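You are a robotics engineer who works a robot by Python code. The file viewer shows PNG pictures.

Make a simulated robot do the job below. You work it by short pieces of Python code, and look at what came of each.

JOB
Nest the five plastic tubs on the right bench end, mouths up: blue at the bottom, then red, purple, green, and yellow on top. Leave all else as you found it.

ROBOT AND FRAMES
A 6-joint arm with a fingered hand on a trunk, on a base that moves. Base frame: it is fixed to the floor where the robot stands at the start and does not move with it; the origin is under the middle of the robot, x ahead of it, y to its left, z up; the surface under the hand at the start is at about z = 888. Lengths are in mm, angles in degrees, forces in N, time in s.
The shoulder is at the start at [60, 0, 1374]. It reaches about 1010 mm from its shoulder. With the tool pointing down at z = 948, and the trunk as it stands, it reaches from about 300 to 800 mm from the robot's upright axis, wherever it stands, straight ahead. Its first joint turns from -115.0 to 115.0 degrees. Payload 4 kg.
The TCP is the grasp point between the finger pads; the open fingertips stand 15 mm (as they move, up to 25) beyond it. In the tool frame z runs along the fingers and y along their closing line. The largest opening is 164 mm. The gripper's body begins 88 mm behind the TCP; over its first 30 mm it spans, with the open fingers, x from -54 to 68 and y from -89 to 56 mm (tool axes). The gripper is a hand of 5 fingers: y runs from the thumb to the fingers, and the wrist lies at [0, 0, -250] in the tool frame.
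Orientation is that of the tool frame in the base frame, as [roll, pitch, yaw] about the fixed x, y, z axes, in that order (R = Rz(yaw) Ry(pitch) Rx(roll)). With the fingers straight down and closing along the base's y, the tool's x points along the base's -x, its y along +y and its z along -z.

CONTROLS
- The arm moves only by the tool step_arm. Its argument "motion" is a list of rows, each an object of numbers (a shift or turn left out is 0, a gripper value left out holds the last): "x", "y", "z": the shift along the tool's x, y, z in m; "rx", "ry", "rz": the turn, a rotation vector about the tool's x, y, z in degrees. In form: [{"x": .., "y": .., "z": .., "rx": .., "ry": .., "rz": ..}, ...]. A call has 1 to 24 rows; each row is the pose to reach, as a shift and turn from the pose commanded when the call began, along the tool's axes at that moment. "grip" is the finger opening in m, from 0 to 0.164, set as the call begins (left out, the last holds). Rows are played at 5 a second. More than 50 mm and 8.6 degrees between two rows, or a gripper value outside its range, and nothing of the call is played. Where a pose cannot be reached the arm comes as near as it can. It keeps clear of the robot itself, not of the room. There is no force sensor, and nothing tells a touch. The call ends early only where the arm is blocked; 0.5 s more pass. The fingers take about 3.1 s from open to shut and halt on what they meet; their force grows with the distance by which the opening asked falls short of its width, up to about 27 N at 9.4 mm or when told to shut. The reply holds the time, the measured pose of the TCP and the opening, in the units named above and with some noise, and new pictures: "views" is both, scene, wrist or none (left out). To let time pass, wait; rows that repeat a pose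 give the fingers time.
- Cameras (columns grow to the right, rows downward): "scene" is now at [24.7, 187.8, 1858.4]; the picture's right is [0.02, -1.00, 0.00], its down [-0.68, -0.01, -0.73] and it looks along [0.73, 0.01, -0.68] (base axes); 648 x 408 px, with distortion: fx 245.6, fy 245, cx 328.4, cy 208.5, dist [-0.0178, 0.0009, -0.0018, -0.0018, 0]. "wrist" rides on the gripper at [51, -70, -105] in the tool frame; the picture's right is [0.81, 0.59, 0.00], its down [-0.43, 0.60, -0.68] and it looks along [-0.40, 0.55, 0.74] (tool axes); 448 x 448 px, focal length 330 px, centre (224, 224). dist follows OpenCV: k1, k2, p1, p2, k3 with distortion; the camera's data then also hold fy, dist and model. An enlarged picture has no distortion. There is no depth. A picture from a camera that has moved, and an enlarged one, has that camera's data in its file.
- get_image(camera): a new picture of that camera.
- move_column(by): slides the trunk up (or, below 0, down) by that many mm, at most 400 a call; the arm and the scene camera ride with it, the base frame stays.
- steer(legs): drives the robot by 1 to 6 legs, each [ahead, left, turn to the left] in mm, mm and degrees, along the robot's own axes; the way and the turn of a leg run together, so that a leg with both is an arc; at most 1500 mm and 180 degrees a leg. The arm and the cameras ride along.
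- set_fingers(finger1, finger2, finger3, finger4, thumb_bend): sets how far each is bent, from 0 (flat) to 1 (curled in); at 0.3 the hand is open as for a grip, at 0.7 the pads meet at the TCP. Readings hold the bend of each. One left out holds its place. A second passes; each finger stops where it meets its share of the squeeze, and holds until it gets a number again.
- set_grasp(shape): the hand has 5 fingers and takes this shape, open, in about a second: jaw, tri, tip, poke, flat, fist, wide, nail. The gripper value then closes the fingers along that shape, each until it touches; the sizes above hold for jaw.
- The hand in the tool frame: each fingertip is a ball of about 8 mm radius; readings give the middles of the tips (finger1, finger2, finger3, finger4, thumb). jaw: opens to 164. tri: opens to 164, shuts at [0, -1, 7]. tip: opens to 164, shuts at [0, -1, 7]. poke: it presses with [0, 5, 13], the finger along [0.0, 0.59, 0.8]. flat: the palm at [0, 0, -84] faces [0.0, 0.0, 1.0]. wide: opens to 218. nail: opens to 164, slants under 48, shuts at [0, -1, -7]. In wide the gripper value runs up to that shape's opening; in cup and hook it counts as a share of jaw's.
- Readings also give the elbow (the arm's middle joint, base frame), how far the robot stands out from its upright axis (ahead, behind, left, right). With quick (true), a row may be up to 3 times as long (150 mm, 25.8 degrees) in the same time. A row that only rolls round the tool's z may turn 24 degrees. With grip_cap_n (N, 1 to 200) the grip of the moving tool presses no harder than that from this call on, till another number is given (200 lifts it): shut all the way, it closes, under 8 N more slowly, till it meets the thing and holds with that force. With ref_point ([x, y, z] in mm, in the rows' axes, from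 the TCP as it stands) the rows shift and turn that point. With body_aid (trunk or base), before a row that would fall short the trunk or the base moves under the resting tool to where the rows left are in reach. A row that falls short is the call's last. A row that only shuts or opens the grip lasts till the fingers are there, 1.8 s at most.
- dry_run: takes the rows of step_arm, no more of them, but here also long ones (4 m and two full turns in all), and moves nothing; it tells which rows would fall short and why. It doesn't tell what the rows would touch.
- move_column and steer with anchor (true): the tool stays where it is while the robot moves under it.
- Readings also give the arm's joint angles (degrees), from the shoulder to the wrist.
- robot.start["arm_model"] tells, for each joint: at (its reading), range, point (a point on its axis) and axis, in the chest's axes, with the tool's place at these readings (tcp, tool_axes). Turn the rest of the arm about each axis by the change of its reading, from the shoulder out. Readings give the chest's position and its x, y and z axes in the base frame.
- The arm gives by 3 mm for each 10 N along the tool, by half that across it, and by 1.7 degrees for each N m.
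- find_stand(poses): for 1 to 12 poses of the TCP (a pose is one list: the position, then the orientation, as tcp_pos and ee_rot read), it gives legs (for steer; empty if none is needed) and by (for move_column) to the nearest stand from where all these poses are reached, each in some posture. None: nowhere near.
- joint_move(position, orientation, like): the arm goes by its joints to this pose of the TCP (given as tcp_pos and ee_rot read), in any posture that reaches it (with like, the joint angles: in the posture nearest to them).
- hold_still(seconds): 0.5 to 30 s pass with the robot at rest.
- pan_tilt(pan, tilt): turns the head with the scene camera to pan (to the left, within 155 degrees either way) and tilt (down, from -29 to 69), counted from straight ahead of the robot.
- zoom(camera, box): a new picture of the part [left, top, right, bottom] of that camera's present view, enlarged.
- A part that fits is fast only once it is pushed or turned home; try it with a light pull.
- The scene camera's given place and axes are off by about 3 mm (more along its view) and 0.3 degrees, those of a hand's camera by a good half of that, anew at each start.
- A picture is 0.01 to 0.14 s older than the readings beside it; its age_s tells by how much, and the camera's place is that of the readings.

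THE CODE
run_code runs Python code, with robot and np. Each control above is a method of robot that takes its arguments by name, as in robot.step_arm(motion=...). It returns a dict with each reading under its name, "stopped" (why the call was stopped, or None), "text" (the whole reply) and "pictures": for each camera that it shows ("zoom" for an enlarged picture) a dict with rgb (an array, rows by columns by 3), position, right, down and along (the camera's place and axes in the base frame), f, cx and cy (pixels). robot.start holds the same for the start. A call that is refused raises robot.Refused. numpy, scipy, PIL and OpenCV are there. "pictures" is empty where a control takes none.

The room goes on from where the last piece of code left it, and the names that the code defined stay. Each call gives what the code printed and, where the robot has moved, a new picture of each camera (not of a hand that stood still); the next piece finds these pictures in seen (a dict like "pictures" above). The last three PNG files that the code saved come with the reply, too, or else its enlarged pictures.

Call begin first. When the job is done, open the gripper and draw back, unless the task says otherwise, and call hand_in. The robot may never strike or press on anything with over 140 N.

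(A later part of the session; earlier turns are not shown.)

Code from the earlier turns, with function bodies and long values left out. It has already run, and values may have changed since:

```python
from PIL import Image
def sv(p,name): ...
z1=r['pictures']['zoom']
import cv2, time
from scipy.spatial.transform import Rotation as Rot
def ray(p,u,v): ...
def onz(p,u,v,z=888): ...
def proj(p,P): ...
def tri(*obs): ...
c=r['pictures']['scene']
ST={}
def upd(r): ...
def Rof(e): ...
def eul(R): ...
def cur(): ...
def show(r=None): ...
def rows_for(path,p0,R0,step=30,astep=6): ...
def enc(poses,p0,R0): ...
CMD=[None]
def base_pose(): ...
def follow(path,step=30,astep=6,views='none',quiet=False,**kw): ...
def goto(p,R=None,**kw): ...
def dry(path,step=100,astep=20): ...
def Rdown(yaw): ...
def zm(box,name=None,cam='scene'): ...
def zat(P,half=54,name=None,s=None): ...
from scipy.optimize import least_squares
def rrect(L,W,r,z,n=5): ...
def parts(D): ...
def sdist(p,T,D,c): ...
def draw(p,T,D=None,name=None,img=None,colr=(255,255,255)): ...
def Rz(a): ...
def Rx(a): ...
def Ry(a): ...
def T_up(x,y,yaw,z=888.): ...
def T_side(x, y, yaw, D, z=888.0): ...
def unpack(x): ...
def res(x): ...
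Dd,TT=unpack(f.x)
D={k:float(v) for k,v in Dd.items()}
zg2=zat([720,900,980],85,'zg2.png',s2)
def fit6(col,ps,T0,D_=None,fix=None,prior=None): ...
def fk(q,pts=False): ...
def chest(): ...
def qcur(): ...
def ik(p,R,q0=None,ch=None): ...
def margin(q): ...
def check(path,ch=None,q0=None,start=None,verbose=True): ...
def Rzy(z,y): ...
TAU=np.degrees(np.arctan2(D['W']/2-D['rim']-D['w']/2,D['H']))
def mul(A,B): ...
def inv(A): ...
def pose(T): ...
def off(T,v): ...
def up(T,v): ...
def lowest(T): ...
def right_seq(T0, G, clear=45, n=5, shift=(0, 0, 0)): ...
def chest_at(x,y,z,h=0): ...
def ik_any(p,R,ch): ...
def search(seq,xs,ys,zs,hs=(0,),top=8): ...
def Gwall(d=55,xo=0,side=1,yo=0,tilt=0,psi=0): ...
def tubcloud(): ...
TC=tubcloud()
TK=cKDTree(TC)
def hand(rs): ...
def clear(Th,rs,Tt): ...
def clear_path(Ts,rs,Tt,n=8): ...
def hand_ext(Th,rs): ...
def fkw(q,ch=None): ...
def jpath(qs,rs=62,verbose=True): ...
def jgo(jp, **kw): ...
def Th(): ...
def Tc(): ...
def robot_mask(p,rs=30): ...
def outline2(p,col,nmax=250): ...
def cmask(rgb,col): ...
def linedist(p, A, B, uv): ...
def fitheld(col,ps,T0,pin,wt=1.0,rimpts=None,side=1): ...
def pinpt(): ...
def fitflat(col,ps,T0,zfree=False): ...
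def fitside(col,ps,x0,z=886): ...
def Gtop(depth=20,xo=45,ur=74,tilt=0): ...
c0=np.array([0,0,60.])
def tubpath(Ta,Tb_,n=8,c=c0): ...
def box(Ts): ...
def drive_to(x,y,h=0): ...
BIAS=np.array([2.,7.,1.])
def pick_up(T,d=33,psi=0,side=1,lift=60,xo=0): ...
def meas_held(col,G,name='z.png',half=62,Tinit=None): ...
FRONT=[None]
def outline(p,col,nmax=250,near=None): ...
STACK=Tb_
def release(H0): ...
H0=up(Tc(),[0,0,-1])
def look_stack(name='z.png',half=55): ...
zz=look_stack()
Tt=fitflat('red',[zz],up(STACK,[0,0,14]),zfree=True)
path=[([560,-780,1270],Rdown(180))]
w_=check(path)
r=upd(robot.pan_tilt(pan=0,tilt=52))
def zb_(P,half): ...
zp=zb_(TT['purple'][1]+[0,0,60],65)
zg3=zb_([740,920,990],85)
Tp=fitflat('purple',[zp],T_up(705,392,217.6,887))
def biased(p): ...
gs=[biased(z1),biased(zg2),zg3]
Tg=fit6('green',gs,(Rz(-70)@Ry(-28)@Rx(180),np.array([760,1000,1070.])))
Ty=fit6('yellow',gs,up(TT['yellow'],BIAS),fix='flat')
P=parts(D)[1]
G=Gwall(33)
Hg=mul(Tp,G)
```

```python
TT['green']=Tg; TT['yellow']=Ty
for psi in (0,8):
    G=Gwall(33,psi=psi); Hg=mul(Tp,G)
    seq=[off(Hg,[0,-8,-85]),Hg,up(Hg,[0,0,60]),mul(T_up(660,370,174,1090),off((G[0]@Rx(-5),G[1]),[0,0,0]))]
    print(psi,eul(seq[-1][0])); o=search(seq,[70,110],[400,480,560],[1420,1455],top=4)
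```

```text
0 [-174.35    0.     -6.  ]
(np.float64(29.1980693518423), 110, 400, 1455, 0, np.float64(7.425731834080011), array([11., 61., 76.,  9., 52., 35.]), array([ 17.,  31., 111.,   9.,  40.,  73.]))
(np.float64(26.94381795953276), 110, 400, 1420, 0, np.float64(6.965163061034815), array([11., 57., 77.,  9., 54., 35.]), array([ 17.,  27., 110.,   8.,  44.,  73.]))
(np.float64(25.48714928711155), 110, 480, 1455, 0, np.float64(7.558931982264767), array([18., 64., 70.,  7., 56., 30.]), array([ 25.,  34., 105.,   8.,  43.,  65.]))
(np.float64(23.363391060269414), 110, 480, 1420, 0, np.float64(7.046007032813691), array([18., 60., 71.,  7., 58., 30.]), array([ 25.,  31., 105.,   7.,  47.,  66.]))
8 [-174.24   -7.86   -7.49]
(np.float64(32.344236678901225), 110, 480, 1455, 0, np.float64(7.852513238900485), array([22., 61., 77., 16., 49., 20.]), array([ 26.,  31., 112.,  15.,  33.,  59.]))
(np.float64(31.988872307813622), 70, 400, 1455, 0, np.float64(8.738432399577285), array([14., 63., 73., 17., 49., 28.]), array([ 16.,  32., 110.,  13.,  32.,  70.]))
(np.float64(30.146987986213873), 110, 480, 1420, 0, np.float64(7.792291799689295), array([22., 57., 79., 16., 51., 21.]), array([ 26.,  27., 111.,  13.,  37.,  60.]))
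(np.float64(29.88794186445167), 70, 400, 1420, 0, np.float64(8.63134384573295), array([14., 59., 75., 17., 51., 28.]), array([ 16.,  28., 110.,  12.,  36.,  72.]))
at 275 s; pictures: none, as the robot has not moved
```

```python
r=drive_to(90,480)
zp=zb_(Tp[1]+[0,0,60],65); Tp=fitflat('purple',[zp],Tp)
G=Gwall(33); Hg=mul(Tp,G)
path=[pose(up(off(Hg,[0,-8,-85]),[-30,0,90]))]; w_=check(path); assert w_[0]<1
r=follow(path,step=35,astep=6)
G,r=pick_up(Tp)
FRONT[0]='purple'
Tn,zz=meas_held('purple',G,half=75)
```

```text
t 276.7 tcp [572.7, 79.6, 1263.4] rot [-179.8, -0.5, -0.5] w 109.2 j [43.0, 32.0, 0.0, 90.5, 0.5, 57.2, 47.2] base [83.7, 480.8, 0.1] chest z 1419.6 stop None
purple t [704.7  391.34 887.  ] yaw -142.3 med 0.60 p90 6.19
  0 [ 735.  314. 1169.] q [18. 50. 75.  7. 64. 31.] err 0.0
  worst 0.0 margin 17.0 jump 4.3
t 279.6 tcp [734.6, 315.2, 1169.1] rot [-169.4, 0.2, 37.5] w 108.8 j [18.0, 50.1, 0.0, 75.1, 6.7, 63.8, 31.0] base [83.7, 480.8, 0.1] chest z 1420.9 stop None
t 286.8 tcp [758.5, 323.5, 994.1] rot [-169.0, 0.2, 37.5] w 1.6 j [16.7, 72.4, 0.0, 60.8, 7.5, 55.9, 31.0] base [83.7, 480.8, 0.1] chest z 1421.0 stop None
[[5.4, -0.3, 9.1], [6.3, 11.3, 5.5], [-4.8, 11.1, 6.4], [-5.7, -0.9, 8.7], [-0.3, -8.4, 6.2]]
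t 288.4 tcp [758.6, 323.2, 1053.1] rot [-169.6, 0.1, 37.5] w 1.6 j [16.6, 65.0, 0.0, 65.8, 7.1, 57.9, 31.6] base [83.7, 480.8, 0.1] chest z 1421.0 stop None
[[5.4, -0.3, 9.1], [6.3, 11.3, 5.5], [-4.8, 11.1, 6.4], [-5.7, -0.9, 8.7], [-0.3, -8.4, 6.2]]
purple t [712.05 378.33 941.76] eul [   7.42   -0.46 -142.35] pinch in tub [-2.34 86.58 93.53] planned [ 0.   91.74 99.9 ] low 931.7 med 0.35 p90 5.03
at 288 s; pictures: scene, wrist, w.png, z.png
```

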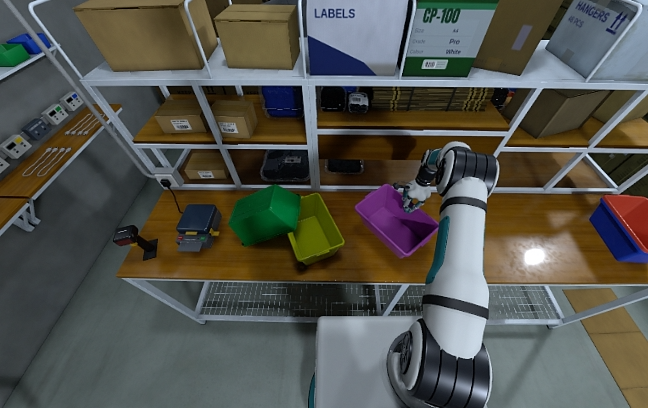

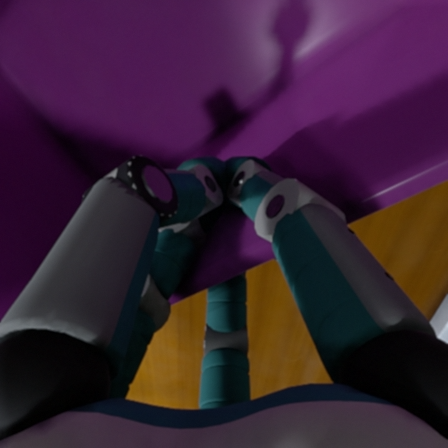

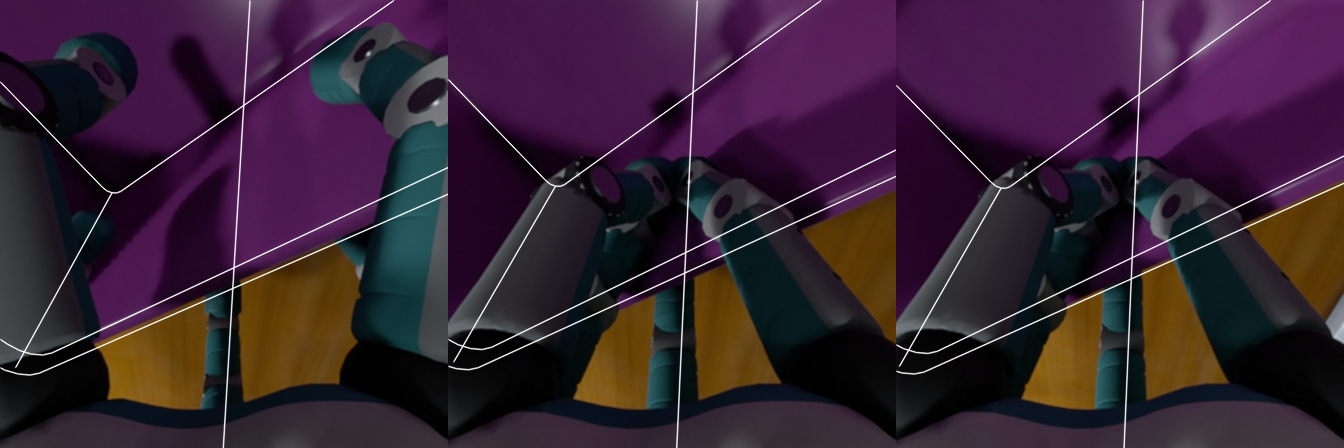

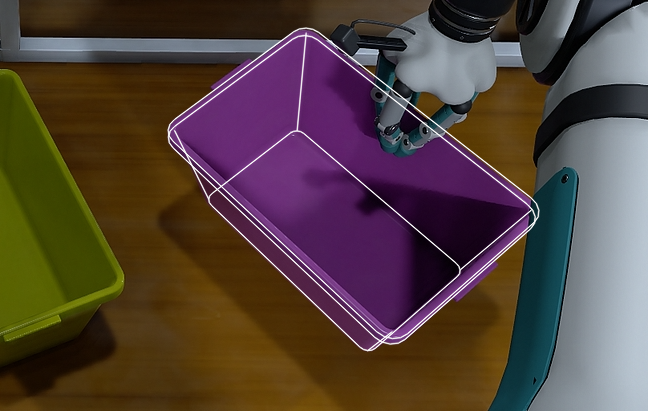

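```python
Gm=mul(inv(Tn),Th()); Gm=(Gm[0],Gm[1]+[1,2,3])
tp=tubpath(Tn,T_up(686,260,174.2,1075),6); print(box(tp))
path=[pose(mul(T,Gm)) for T in tp]; w_=check(path); assert w_[0]<1
r=follow(path,step=16,astep=3,views='wrist'); i0=r['pictures']['wrist']['rgb']; assert not r.get('bad')
r=drive_to(84,-490)
r=upd(robot.pan_tilt(pan=-15,tilt=52))
r=upd(robot.step_arm(motion=[{}],views='both')); print(r['fingertips'])
Tn,zz=meas_held('purple',G,Tinit=mul(Th(),inv(Gm)),half=90)
FRONT[0]=None; Tb_=fitflat('blue',[zz],STACK)
draw(zz,Tb_,img=draw(zz,Tn),colr=(255,255,0),name='z.png'); print(mul(Th(),inv(Gm))[1],eul(mul(Th(),inv(Gm))[0]))
```

```text
(array([523., 145., 956.]), array([ 877.,  529., 1208.]))
  0 [ 747.  293. 1077.] q [20. 62. 68.  9. 59. 34.] err 0.0
  1 [ 734.  267. 1097.] q [23. 60. 69. 11. 60. 37.] err 0.0
  2 [ 721.  241. 1118.] q [27. 57. 71. 12. 61. 40.] err 0.0
  3 [ 707.  217. 1138.] q [30. 55. 73. 14. 62. 44.] err 0.0
  4 [ 693.  194. 1159.] q [33. 52. 74. 16. 64. 47.] err 0.0
  5 [ 678.  172. 1179.] q [36. 50. 75. 17. 65. 51.] err 0.0
  worst 0.0 margin 16.3 jump 3.7
t 292.6 tcp [678.9, 172.1, 1178.3] rot [-162.7, -0.4, -6.0] w 1.7 j [35.9, 49.5, 0.0, 75.9, 16.9, 64.0, 51.2] base [83.7, 480.8, 0.1] chest z 1421.1 stop None
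t 297.9 tcp [675.3, -811.4, 1177.5] rot [-162.5, -0.4, -6.0] w 1.7 j [35.9, 49.5, 0.0, 75.8, 17.0, 64.2, 51.2] base [76.7, -505.4, 0.2] chest z 1420.3 stop None
[[5.4, -0.3, 9.1], [6.3, 11.3, 5.5], [-4.8, 11.1, 6.4], [-5.7, -0.9, 8.7], [-0.3, -8.4, 6.2]]
purple t [ 677.29 -722.47 1078.39] eul [  0.31  -1.63 174.22] pinch in tub [-4.12 89.22 91.5 ] planned [ 0.   91.74 99.9 ] low 1074.7 med 0.45 p90 2.72
blue t [ 687.81 -717.86  887.  ] yaw 174.5 med 0.99 p90 19.54
[ 682.5  -724.36 1072.58] [  0.73  -0.04 174.19]
at 299 s; pictures: scene, wrist, z.png
```

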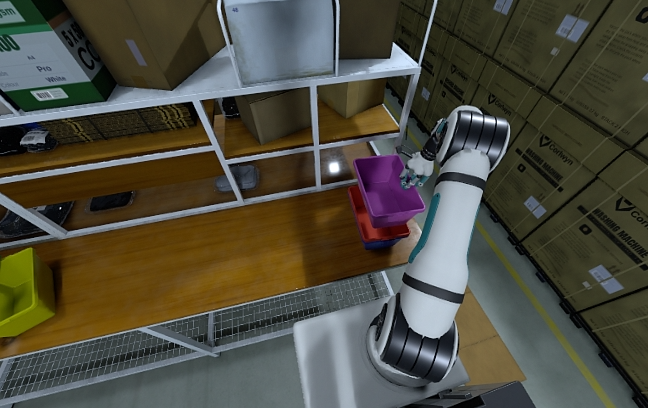

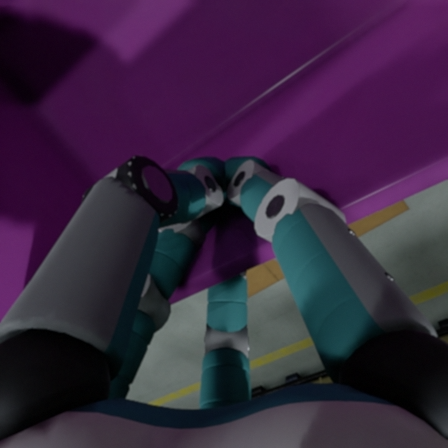

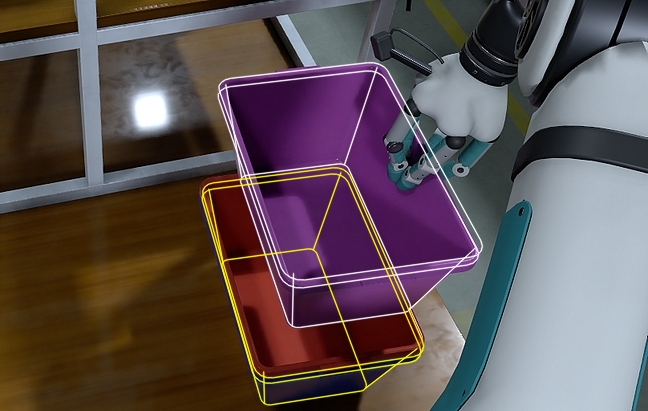

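```python
def lower_in(Gm,Tn,ztcp):
    Ga=mul(inv(Tn),Th()); Gx=(Gm[0],Gm[1].copy())
    Te=mul(Th(),inv(Gm)); d=(Tn[1]+Tn[0]@[0,0,60])-(Te[1]+Te[0]@[0,0,60]); d[2]=0; print('offset',d)
    H=up(mul(STACK,Gm),-d*0.6); h0=Th()[1][2]
    path=[([H[1][0],H[1][1],z],H[0]) for z in (h0-10,ztcp+40,ztcp)]
    w_=check(path); assert w_[0]<1
    r=follow(path[:2],step=9,astep=1.5); assert not r.get('bad')
    r=follow(path[2:],step=6,views='both'); print(r['fingertips'])
    zz=zb_(STACK[1]+[0,0,120],68)
    Image.fromarray(np.hstack([zz['rgb'],draw(zz,STACK,img=draw(zz,mul(Th(),inv(Gm))),colr=(255,255,0))])).save('z.png')
lower_in(Gm,Tn,1055)
```

```text
offset [-3.6  1.3  0. ]
  0 [ 682. -806. 1168.] q [35. 51. 75. 17. 64. 52.] err 0.2
  1 [ 682. -806. 1095.] q [35. 59. 73. 18. 58. 50.] err 0.0
  2 [ 682. -806. 1055.] q [35. 63. 71. 19. 56. 49.] err 0.0
  worst 0.2 margin 17.2 jump 4.5
t 302.0 tcp [683.8, -807.0, 1093.7] rot [-162.3, -0.4, -6.0] w 1.7 j [35.3, 58.6, 0.0, 72.7, 18.5, 58.6, 49.4] base [76.7, -505.1, 0.2] chest z 1421.4 stop None
t 304.2 tcp [681.8, -804.3, 1054.8] rot [-162.3, -0.4, -6.0] w 1.7 j [35.3, 62.7, 0.0, 71.4, 19.0, 55.9, 48.4] base [76.7, -505.1, 0.2] chest z 1421.4 stop None
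[[5.4, -0.3, 9.1], [6.3, 11.3, 5.5], [-4.8, 11.1, 6.4], [-5.7, -0.9, 8.7], [-0.3, -8.4, 6.2]]
at 304 s; pictures: scene, wrist, z.png
```

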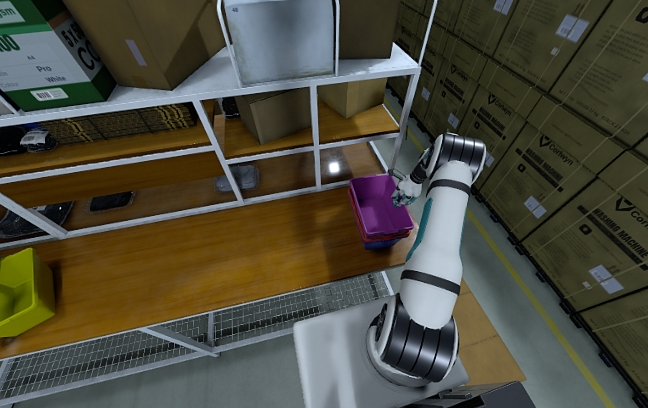

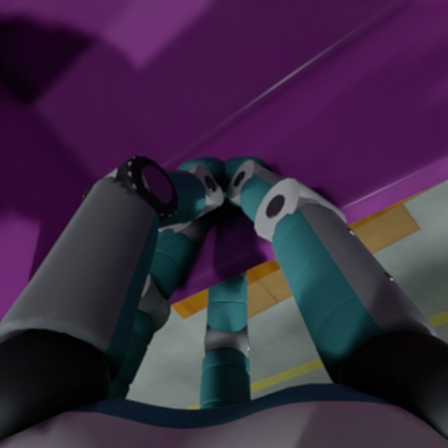

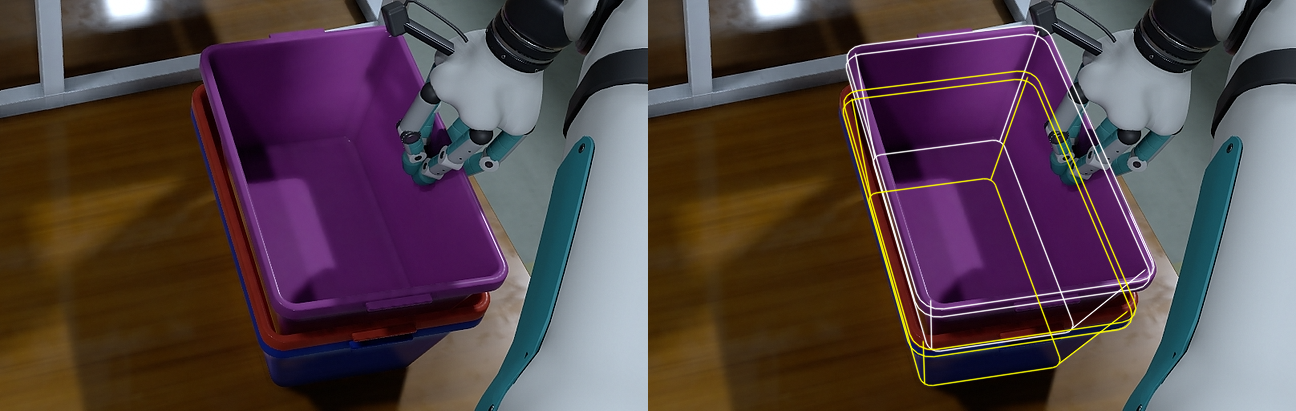

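```python
r=release(up(Tc(),[0,0,-1]))
zz=zb_(STACK[1]+[0,0,90],62); sv(zz,'z.png')
def Gside(depth=20,xo=45,ur=78,side=1,rev=False,tilt=0,roll=0):
    t=np.radians(TAU); u=np.array([0,np.sin(t),np.cos(t)]); n=np.array([0,np.cos(t),-np.sin(t)])
    B=np.array([0,D['w']/2,0]); R=Rzy(-n,-u if rev else u)@Rx(tilt)@Rz(roll)
    p=B+u*ur-n*depth-7*R[:,2]
    if side<0: R=Rz(180)@R; p=Rz(180)@p
    return R,p+[xo,0,0]
I=(np.eye(3),np.zeros(3))
print('tub +y in world',Tg[0][:,1],'tub +x',Tg[0][:,0])
for rev,xo,ur in [(False,-45,78),(False,45,78),(True,48,62),(True,-48,62)]:
    Gs=Gside(20,xo,ur,1,rev); H=mul(Tg,Gs)
    print('rev',rev,'xo',xo,'tcp',H[1],'z',H[0][:,2],'x',H[0][:,0])
    rs=[117,108,108,117,108]
    print('  green',clear(Gs,rs,I)); print('  yellow',clear_path([off(H,[0,0,-110]),H],rs,Ty)); print('  ext',hand_ext(H,rs))
    for r_ in (96,90,84): c_=clear(Gs,[117,r_,r_,117,r_],I); print('   r',r_,c_['f2'],c_['f3'],c_['th'])
```

```text
t 311.7 tcp [678.9, -828.1, 1141.2] rot [-161.8, -0.3, -6.1] w 89.4 j [37.2, 55.2, 0.0, 71.2, 17.5, 63.9, 49.4] base [76.7, -505.1, 0.2] chest z 1420.1 stop None
tub +y in world [-1.    0.05  0.03] tub +x [-0.03 -0.86  0.51]
rev False xo -45 tcp [ 686.21 1000.66  988.56] z [ 0.97 -0.14 -0.19] x [-0.03 -0.86  0.51]
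  green {'f1': -7.3, 'f2': 10.3, 'f3': 10.3, 'f4': 15.1, 'th': 12.2, 'palm': 62.9, 'wrist': 82.0, 'cam': 74.0}
  yellow {'f1': 77.5, 'f2': 62.6, 'f3': 171.6, 'f4': 209.4, 'th': 174.6, 'palm': 132.5, 'wrist': 158.6, 'cam': 168.3}
  ext (array([398., 895., 875.]), array([ 715., 1125., 1118.]))
   r 96 3.2 3.3 2.8
   r 90 -0.0 -0.2 -1.6
   r 84 -2.8 -2.6 -6.2
rev False xo 45 tcp [ 683.6   923.51 1034.84] z [ 0.97 -0.14 -0.19] x [-0.03 -0.86  0.51]
  green {'f1': 15.1, 'f2': 10.3, 'f3': 10.3, 'f4': -7.3, 'th': 12.2, 'palm': 62.9, 'wrist': 82.0, 'cam': 74.0}
  yellow {'f1': 84.1, 'f2': -7.2, 'f3': 94.4, 'f4': 140.7, 'th': 135.2, 'palm': 68.4, 'wrist': 94.9, 'cam': 131.0}
  ext (array([396., 818., 921.]), array([ 713., 1047., 1165.]))
   r 96 3.3 3.2 2.8
   r 90 -0.2 -0.0 -1.6
   r 84 -2.6 -2.8 -6.2
rev True xo 48 tcp [ 687.26  928.85 1049.78] z [ 0.97 -0.14 -0.19] x [ 0.03  0.86 -0.51]
  green {'f1': -7.1, 'f2': 10.0, 'f3': 10.0, 'f4': 10.1, 'th': 11.8, 'palm': 66.1, 'wrist': 82.0, 'cam': 65.9}
  yellow {'f1': 132.7, 'f2': 151.4, 'f3': 129.6, 'f4': 49.5, 'th': 36.4, 'palm': 77.2, 'wrist': 103.2, 'cam': 115.9}
  ext (array([399., 808., 951.]), array([ 713., 1036., 1166.]))
   r 96 1.8 1.8 3.7
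   r 90 -2.0 -2.0 -0.1
   r 84 -6.1 -6.1 -3.2
rev True xo -48 tcp [ 690.04 1011.14 1000.41] z [ 0.97 -0.14 -0.19] x [ 0.03  0.86 -0.51]
  green {'f1': 10.1, 'f2': 10.0, 'f3': 10.0, 'f4': -7.1, 'th': 11.8, 'palm': 66.1, 'wrist': 82.0, 'cam': 65.9}
  yellow {'f1': 208.3, 'f2': 213.1, 'f3': 143.3, 'f4': 37.8, 'th': 118.8, 'palm': 141.2, 'wrist': 166.9, 'cam': 197.1}
  ext (array([402., 890., 902.]), array([ 716., 1118., 1116.]))
   r 96 1.8 1.8 3.7
   r 90 -2.0 -2.0 -0.1
   r 84 -6.1 -6.1 -3.2
at 312 s; pictures: scene, wrist, z.png
```

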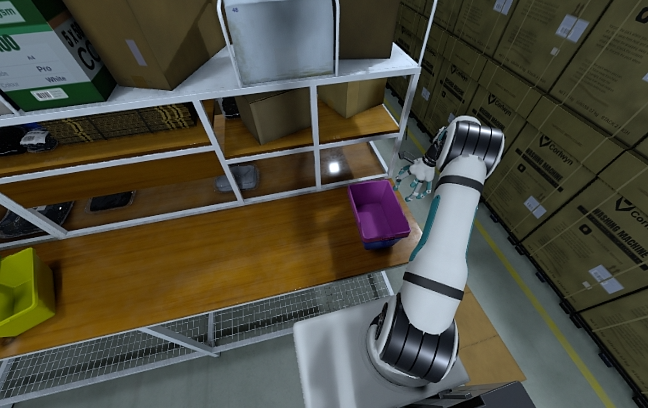

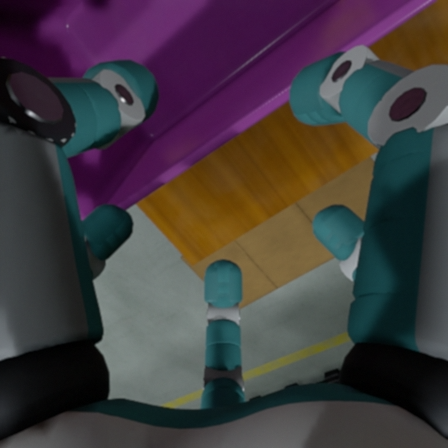

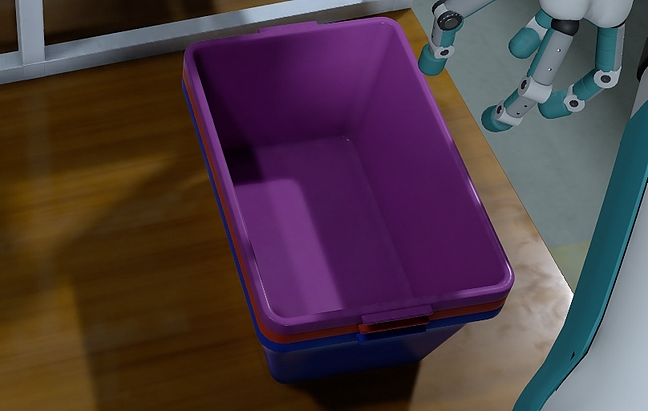

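```python
Gs=Gside(20,48,62,1,True); Hs=mul(Tg,Gs)
def at(R,cx,cy,low):
    t=np.array([cx,cy,0.])-R@c0; t[2]+=low-lowest((R,t)); return R,t
Rlev=Rz(-92)@Rx(180)
def gseq(yaw_end,cy):
    Rend=T_side(0,0,yaw_end,D)[0]
    A=up(Tg,[-5,-5,35]); Bq=at(Rlev,730,900,1050); C=at(Rend,680,cy,1050)
    mids=tubpath(Bq,C,5); mids=[at(T[0],*(T[0]@c0+T[1])[:2],1050) for T in mids]
    return [A]+tubpath(A,Bq,2)+mids
for ye in (180,0):
    sq=gseq(ye,820); print(ye,box(sq))
    seq=[off(Hs,[0,0,-110]),Hs]+[mul(T,Gs) for T in sq]
    print([np.round(T[1]).tolist() for T in seq])
    o=search(seq,[-120,-20],[600,800,1000,1200],[1250,1420],top=6)
```

```text
180 (array([508., 726., 918.]), array([ 856., 1099., 1340.]))
[[580.0, 945.0, 1070.0], [687.0, 929.0, 1050.0], [682.0, 924.0, 1085.0], [670.0, 887.0, 1103.0], [659.0, 854.0, 1120.0], [641.0, 854.0, 1188.0], [630.0, 851.0, 1236.0], [626.0, 843.0, 1255.0], [627.0, 828.0, 1241.0], [632.0, 806.0, 1202.0]]
(np.float64(10.254211629345036), -20, 600, 1250, 0, np.float64(12.345730097157613), array([ -52.,   46.,  110., -113.,   68.,  126.]), array([-10.,  30.,  82.,  27.,  67.,  89.]))
(np.float64(5.714853504906046), -120, 600, 1420, 0, np.float64(14.705274836934052), array([ -44.,   76.,   81., -121.,   66.,  128.]), array([-8., 58., 59., 28., 62., 85.]))
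(np.float64(2.6009596909751878), -120, 600, 1250, 0, np.float64(13.737454534269432), array([ -44.,   52.,   96., -118.,   62.,  120.]), array([-8., 49., 50., 25., 78., 94.]))
0 (array([508., 688., 918.]), array([ 856., 1099., 1343.]))
[[580.0, 945.0, 1070.0], [687.0, 929.0, 1050.0], [682.0, 924.0, 1085.0], [670.0, 887.0, 1103.0], [659.0, 854.0, 1120.0], [664.0, 828.0, 1211.0], [679.0, 814.0, 1273.0], [698.0, 813.0, 1292.0], [717.0, 821.0, 1265.0], [728.0, 834.0, 1202.0]]
at 312 s; pictures: none, as the robot has not moved
```

```python
sq=gseq(180,820); seq=[up(off(Hs,[0,0,-110]),[0,0,100]),off(Hs,[0,0,-110]),Hs]+[mul(T,Gs) for T in sq]
o=search(seq,[-60,-10],[620,680,740],[1260,1340],top=8)
path=[([540,-760,1290],Rdown(180))]; w_=check(path); assert w_[0]<1
r=follow(path,step=35,astep=6,grip=0.11)
```

```text
(np.float64(9.35989665454926), -60, 620, 1260, 0, np.float64(13.684643949654955), array([ -47.,   35.,  111., -114.,   62.,  117.]), array([-7., 36., 73., 27., 70., 88.]))
(np.float64(7.383122149260487), -10, 620, 1260, 0, np.float64(13.018956888507489), array([ -52.,   31.,  117., -111.,   66.,  119.]), array([-8., 28., 86., 28., 65., 86.]))
(np.float64(4.605909965739272), -60, 680, 1260, 0, np.float64(16.479987085521984), array([ -42.,   30.,  119., -120.,   61.,  122.]), array([-2., 35., 74., 27., 72., 83.]))
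(np.float64(4.3297278785348965), -60, 620, 1340, 0, np.float64(14.522099997320083), array([ -47.,   45.,  108., -117.,   66.,  125.]), array([-7., 41., 77., 29., 62., 84.]))
(np.float64(2.9290960507728414), -10, 680, 1260, 0, np.float64(15.736212785242003), array([ -47.,   27.,  126., -117.,   65.,  124.]), array([-2., 27., 87., 27., 68., 81.]))
(np.float64(1.7876032701106226), -10, 620, 1340, 0, np.float64(13.86011412541292), array([ -52.,   43.,  115., -114.,   69.,  127.]), array([-8., 33., 90., 30., 57., 81.]))
(np.float64(0.38791119463971313), -60, 740, 1260, 0, np.float64(20.774015509395156), array([ -36.,   27.,  126., -128.,   61.,  127.]), array([ 4., 36., 74., 26., 74., 78.]))
(np.float64(0.0), -60, 680, 1340, 0, np.float64(17.70683393991642), array([ -42.,   42.,  116., -124.,   66.,  130.]), array([-2., 40., 79., 28., 64., 79.]))
  0 [ 540 -760 1290] q [ 33.  14. 112.  -0.  53.  57.] err 0.0
  worst 0.0 margin 20.6 jump 8.5
t 313.6 tcp [541.5, -756.8, 1289.6] rot [-179.6, 0.0, 0.0] w 109.1 j [32.5, 14.5, 0.0, 112.4, 0.5, 53.2, 57.1] base [76.7, -505.1, 0.2] chest z 1420.6 stop None
at 314 s; pictures: scene, wrist
```

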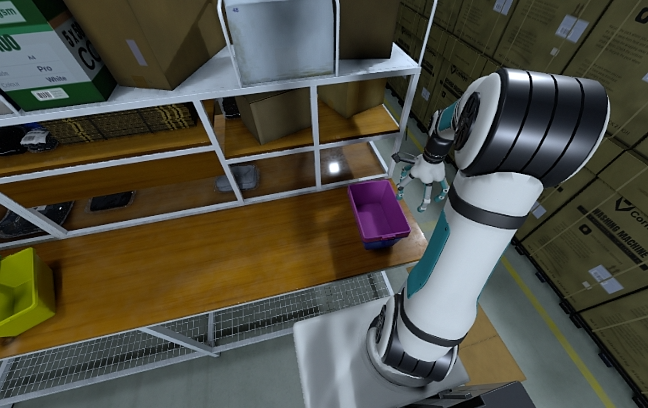

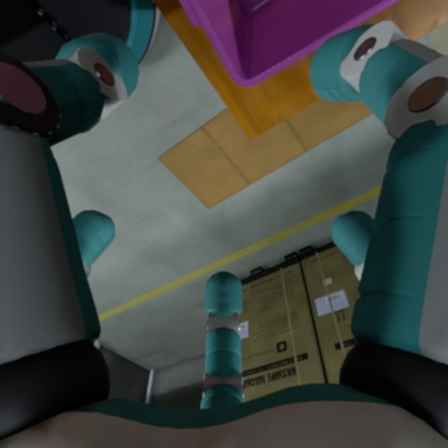

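```python
print(onz(c,405,185,900),onz(c,648,385,900))
r=upd(robot.pan_tilt(pan=125,tilt=50)); bk=r['pictures']['scene']
im=bk['rgb'].copy()
for cx,cy in [(-50,620),(0,50)]:
    q=proj(bk,[[cx+310*np.cos(a),cy+310*np.sin(a),0] for a in np.linspace(0,6.28,40)]); cv2.polylines(im,[q.astype(np.int32)],True,(255,0,0),1)
Image.fromarray(im).save('z.png')
r=upd(robot.pan_tilt(pan=10,tilt=50))
```

```text
[-1150.17  -722.58   900.  ] [-1101.68   501.47   900.  ]
at 319 s; pictures: scene, wrist, z.png
```

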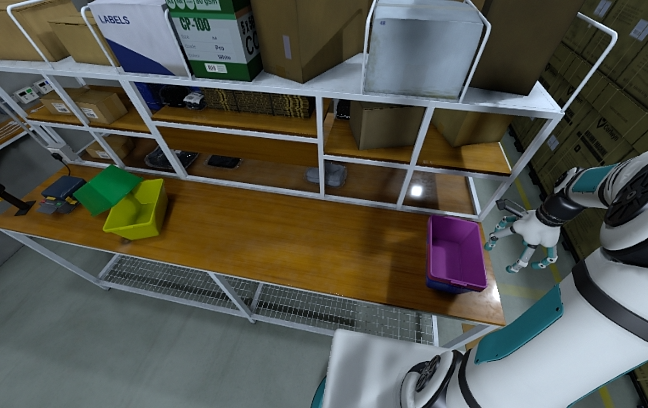

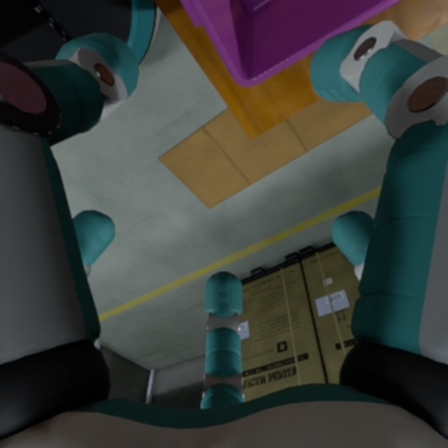

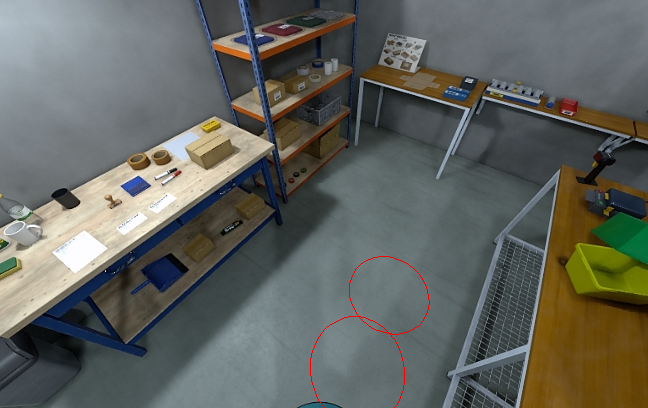

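```python
r=drive_to(-45,615)
upd(robot.move_column(by=1265-ST['chest position'][2])); CMD[0]=None; show()
r=upd(robot.pan_tilt(pan=10,tilt=45))
zg4=zb_([740,950,1000],80); FRONT[0]='green'; Tg2=fit6('green',[zg4]+gs,Tg); draw(zg4,Tg,name='z.png')
pre=up(off(Hs,[0,0,-120]),[0,0,130])
qp,e=ik(*pose(pre),[-47,35,111,-114,62,117]); print(qp,e)
qm=qcur().copy(); qm[1]=20; qm[2]=95; qm[3]=-114; qm[4]=62; qm[5]=117; qm[0]=0
jp=jpath([qm,qp],117); print({k:min(min(clear(T,117,TT[k]).values()) for T in jp) for k in ('green','yellow')})
P0,R0=base_pose(); r=robot.dry_run(motion=enc([pose(T) for T in jp[3::4]]+[pose(jp[-1])],P0,R0)[:24]); print(r['text'],len(jp))
```

```text
t 324.9 tcp [425.7, 359.5, 1291.1] rot [-179.6, 0.0, -0.7] w 109.1 j [32.5, 14.5, 0.0, 112.4, 0.5, 53.2, 57.1] base [-30.0, 617.2, -0.6] chest z 1420.5 stop None
t 327.3 tcp [426.7, 358.8, 1134.6] rot [-179.6, 0.0, -0.7] w 109.1 j [32.6, 14.6, 0.0, 112.4, 0.5, 53.3, 57.1] base [-30.0, 616.9, -0.6] chest z 1265.5 stop None
green t [ 762.57  999.29 1077.29] eul [177.99 -30.9  -91.68] med 0.95 p90 2.47
[ -51.68   29.14  115.38 -109.45   63.81  114.56] 0.017597110534348013
hand box [ 283.  202. 1097.] [ 811. 1063. 1589.] 44
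{'green': 50.5, 'yellow': 108.2}
every row is in reach
fingertips at the last pose, as now bent (base frame): [[572.0, 987.0, 1153.0], [589.0, 1002.0, 1224.0], [587.0, 939.0, 1262.0], [569.0, 885.0, 1216.0], [562.0, 914.0, 1148.0]] 44
at 328 s; pictures: scene, wrist, z.png
```

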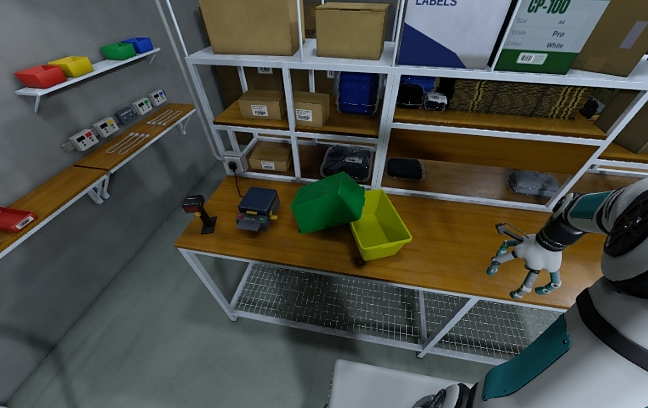

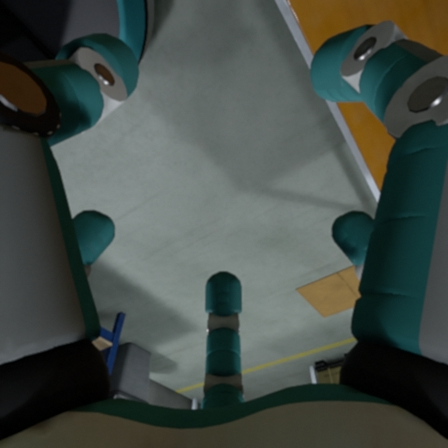

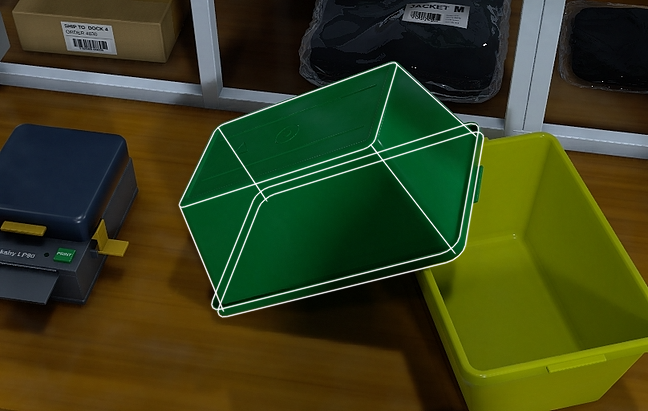

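```python
r=jgo(jp); assert not r.get('bad')
upd(robot.set_fingers(finger1=0.1,finger2=0.1,finger3=0.1,finger4=0,thumb_bend=0.1)); robot.hold_still(seconds=1)
A=off(Hs,[0,0,-120])
print(clear_path([pre,A],117,Ty),clear_path([pre,A],117,Tg))
r=follow([pose(A)],step=22,views='both'); w=r['pictures']['wrist']; w['rm']=robot_mask(w,[113,113,113,117,113]); print(r['fingertips'])
Tg3=fit6('green',[w],Tg,prior=np.array([.3,.3,.3,3,3,3])); print(Tg[1],eul(Tg[0]))
Image.fromarray(np.hstack([draw(w,Tg),draw(w,Tg3)])).save('w.png')
```

```text
t 339.4 tcp [568.1, 944.5, 1202.1] rot [102.3, 31.1, 88.1] w 109.4 j [-51.5, 28.3, 0.0, 116.7, -110.1, 64.0, 115.3] base [-30.0, 616.9, -0.6] chest z 1265.1 stop None
{'f1': 195.2, 'f2': 217.0, 'f3': 190.1, 'f4': 78.7, 'th': 81.1, 'palm': 143.9, 'wrist': 170.7, 'cam': 177.4} {'f1': 103.6, 'f2': 113.4, 'f3': 113.7, 'f4': 106.2, 'th': 109.4, 'palm': 184.0, 'wrist': 201.5, 'cam': 185.7}
t 343.3 tcp [569.5, 945.8, 1069.7] rot [102.2, 31.1, 88.0] w 119.1 j [-51.6, 46.6, 0.0, 111.8, -115.5, 69.3, 128.8] base [-30.0, 616.9, -0.6] chest z 1264.6 stop None
[[108.6, -35.4, -7.6], [67.0, 92.3, -9.3], [-66.5, 92.3, -7.7], [-112.0, -37.3, -10.8], [-0.1, -113.4, -10.1]]
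Traceback (most recent call last):
  File "code57", line 7, in <module>
    Tg3=fit6('green',[w],Tg,prior=np.array([.3,.3,.3,3,3,3])); print(Tg[1],eul(Tg[0]))
  File "code9", line 13, in fit6
    f=least_squares(rs,np.zeros(6),loss='soft_l1',f_scale=1.5,x_scale=[5,5,5,2,2,2])
  File "code9", line 11, in rs
    if prior: e.append(x*prior)
       ^^^^^
ValueError: The truth value of an array with more than one element is ambiguous. Use a.any() or a.all()
at 343 s; pictures: scene, wrist
```

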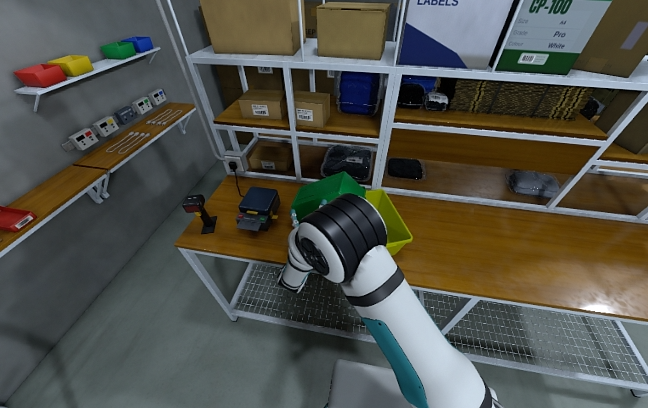

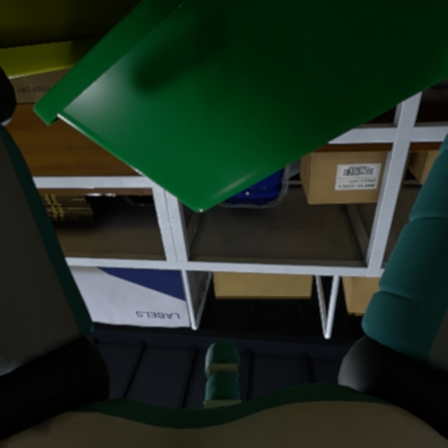

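```python
cw=outline2(w,'green')
f=least_squares(lambda x:np.r_[sdist(w,up(Tg,x),D,cw),x*0.5],np.zeros(3),loss='soft_l1'); print(f.x,np.median(np.abs(f.fun)))
Tg3=up(Tg,f.x)
Image.fromarray(np.hstack([draw(w,Tg),draw(w,Tg3)])).save('w.png')
```

```text
[-3.18 -1.28  5.36] 0.6375427049756845
at 343 s; pictures: w.png
```

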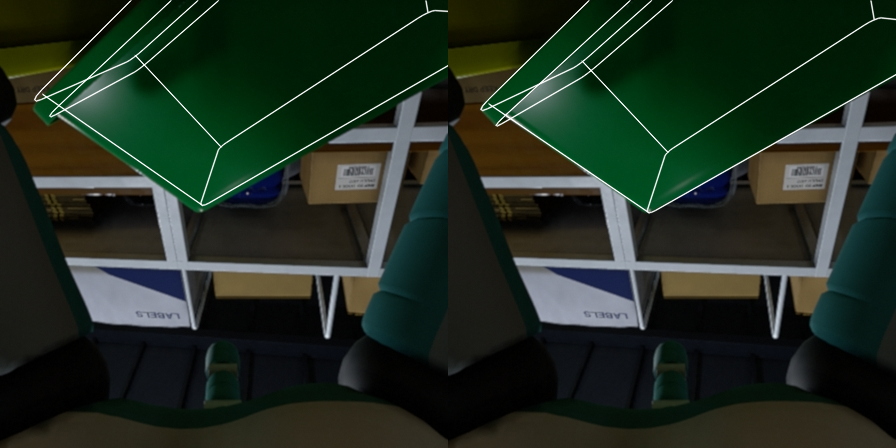

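```python
Hs=mul(Tg3,Gs)
upd(robot.set_fingers(finger1=1.0)); r=upd(robot.hold_still(seconds=3)); print(r['bend'])
def sync():
    ps=[];Rs=[]
    for i in range(3):
        upd(robot.hold_still(seconds=0.5)); p,R=cur(); ps.append(p); Rs.append(R)
    CMD[0]=(np.mean(ps,0),Rot.from_matrix(np.array(Rs)).mean().as_matrix())
sync()
r=follow([pose(off(Hs,[0,0,-100])),pose(off(Hs,[0,0,-35]))],step=14,views='both'); w=r['pictures']['wrist']; draw(w,Tg3,name='w.png'); print(off(Hs,[0,0,-35])[1])
```

```text
[1.0, 0.1, 0.1, 0.0, 0.0]
t 350.7 tcp [649.6, 932.9, 1062.8] rot [102.6, 30.8, 88.0] w 113.0 j [-43.7, 51.3, 0.0, 102.3, -121.1, 64.1, 125.9] base [-30.0, 616.9, -0.6] chest z 1264.6 stop None
[ 650.06  932.64 1061.66]
at 351 s; pictures: scene, wrist, w.png
```

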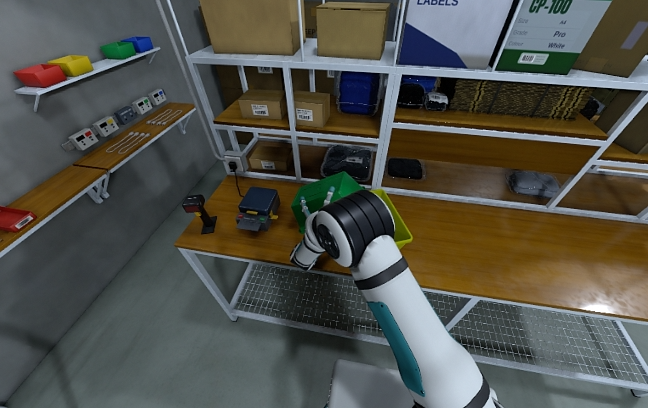

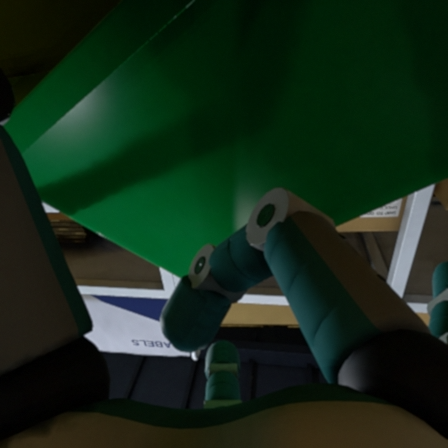

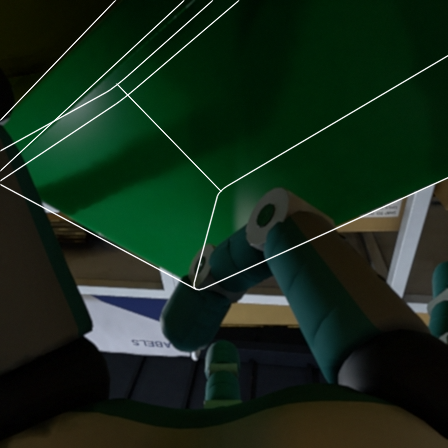

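```python
r=follow([pose(off(Hs,[0,0,2]))],step=7,views='wrist'); i0=draw(r['pictures']['wrist'],Tg3)
r=upd(robot.set_fingers(finger2=0.6,finger3=0.6,thumb_bend=0.6)); r=upd(robot.hold_still(seconds=1.5)); print(r['fingertips'],r['bend']); show()
w=robot.get_image(camera='wrist')['pictures']['wrist']; i1=draw(w,Tg3)
Gs2=mul(inv(Tg3),Tc())
r=follow([pose(up(Tc(),[0,0,14]))]*4,step=5,views='both'); i2=draw(r['pictures']['wrist'],mul(Th(),inv(Gs2))); print(r['fingertips'])
Image.fromarray(np.hstack([i0,i1,i2])).save('w.png')
zz=zb_([740,950,1000],70); draw(zz,mul(Th(),inv(Gs2)),name='z.png');
```

```text
t 352.3 tcp [685.9, 927.3, 1056.3] rot [102.6, 30.7, 88.0] w 113.0 j [-40.6, 54.2, 0.0, 97.1, -123.2, 61.6, 124.5] base [-30.0, 616.9, -0.6] chest z 1264.5 stop None
[[-19.3, 6.4, -46.7], [54.2, 79.6, 2.9], [-51.8, 78.3, 3.8], [-112.0, -37.3, -10.8], [-0.3, -75.0, 10.6]] [1.0, 0.25, 0.27, 0.0, 0.33]
t 355.8 tcp [686.4, 928.7, 1057.1] rot [102.8, 31.0, 88.2] w 87.2 j [-40.7, 54.0, 0.0, 97.0, -122.9, 61.3, 124.0] base [-30.0, 616.9, -0.6] chest z 1265.2 stop None
t 357.1 tcp [685.6, 927.0, 1070.7] rot [102.8, 31.0, 88.2] w 87.2 j [-40.6, 52.1, 0.0, 97.9, -122.4, 60.7, 123.0] base [-30.0, 616.9, -0.6] chest z 1265.2 stop None
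[[-19.3, 6.4, -46.7], [54.2, 79.6, 2.9], [-51.8, 78.3, 3.8], [-112.0, -37.3, -10.8], [-0.3, -75.0, 10.6]]
at 357 s; pictures: scene, wrist, w.png, z.png
```

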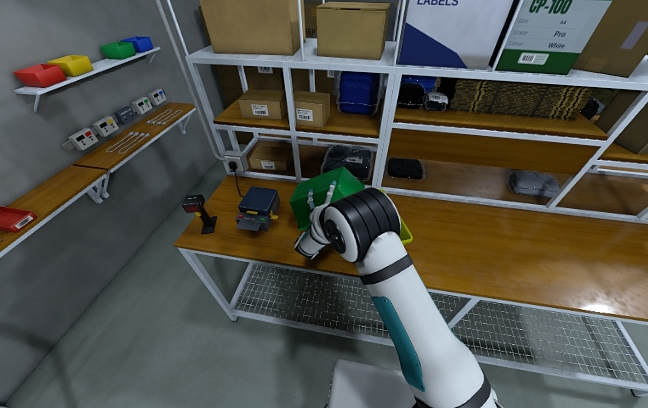

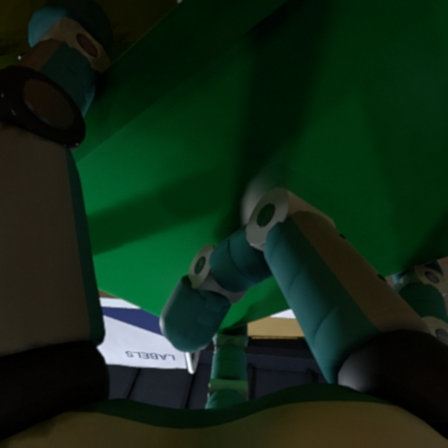

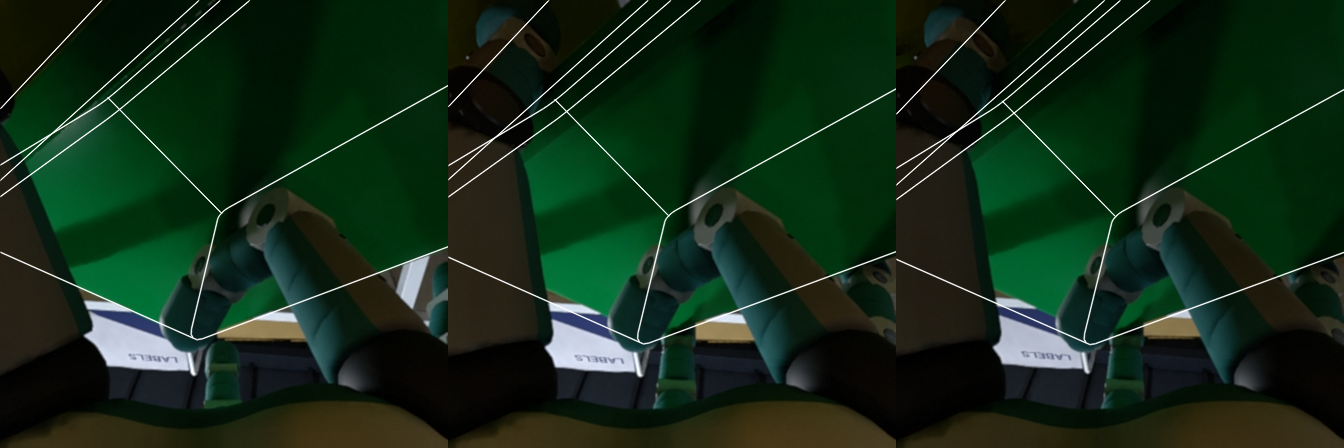

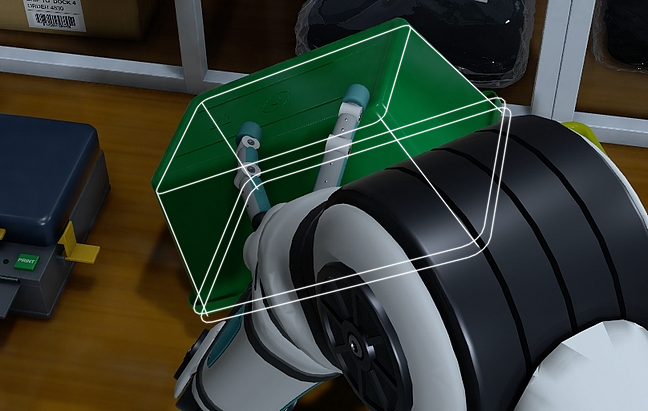

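```python
Gs2=off(Gs2,[0,-4,0])
sq=gseq(180,820); hs=[mul(T,Gs2) for T in sq]
Tnow=mul(Tc(),inv(Gs2)); sq[0]=up(Tnow,[0,0,25]); sq[1],sq[2]=tubpath(sq[0],sq[2],2); hs=[mul(T,Gs2) for T in sq]
def tubgap(Ta,Tb_): return float(TK.query((TC[::3]@Ta[0].T+Ta[1]-Tb_[1])@Tb_[0])[0].min())
fine=[Tnow]
for T in sq: fine+=tubpath(fine[-1],T,3)
print([round(tubgap(T,Ty)) for T in fine]); print(box(fine))
w_=check([pose(h) for h in hs]); assert w_[0]<1
r=follow([pose(hs[0])],step=8,views='wrist'); i0=r['pictures']['wrist']['rgb']
print(r['fingertips'])
Image.fromarray(np.hstack([i2,i0])).save('w.png')
```

```text
[17, 23, 29, 34, 29, 25, 24, 23, 26, 30, 37, 48, 61, 65, 65, 63, 49, 34, 32, 31, 41, 52, 48, 41, 30]
(array([506., 725., 905.]), array([ 859., 1105., 1343.]))
  0 [ 686.  927. 1094.] q [ -41.   49.   99. -122.   60.  122.] err 0.0
  1 [ 673.  889. 1105.] q [ -37.   44.  109. -131.   59.  143.] err 0.0
  2 [ 660.  854. 1115.] q [ -33.   39.  116. -140.   60.  164.] err 0.0
  3 [ 641.  855. 1183.] q [ -35.   23.  114. -105.   39.  148.] err 0.1
  4 [ 629.  853. 1232.] q [-33.  17. 104. -53.  36. 113.] err 0.1
  5 [ 625.  846. 1252.] q [-26.  18.  93. -16.  47.  94.] err 0.0
  6 [ 626.  832. 1240.] q [-18.  24.  85.   8.  58.  88.] err 0.0
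  7 [ 632.  810. 1202.] q [-9. 32. 80. 27. 67. 87.] err 0.0
  worst 0.1 margin 7.5 jump 13.4
t 358.4 tcp [687.2, 927.0, 1095.0] rot [102.9, 30.8, 88.1] w 87.2 j [-40.6, 49.0, 0.0, 99.1, -121.5, 59.6, 121.5] base [-30.0, 616.9, -0.6] chest z 1265.2 stop None
[[-19.3, 6.4, -46.7], [54.2, 79.6, 2.9], [-51.8, 78.3, 3.8], [-112.0, -37.3, -10.8], [-0.3, -75.0, 10.6]]
at 358 s; pictures: scene, wrist, w.png
```

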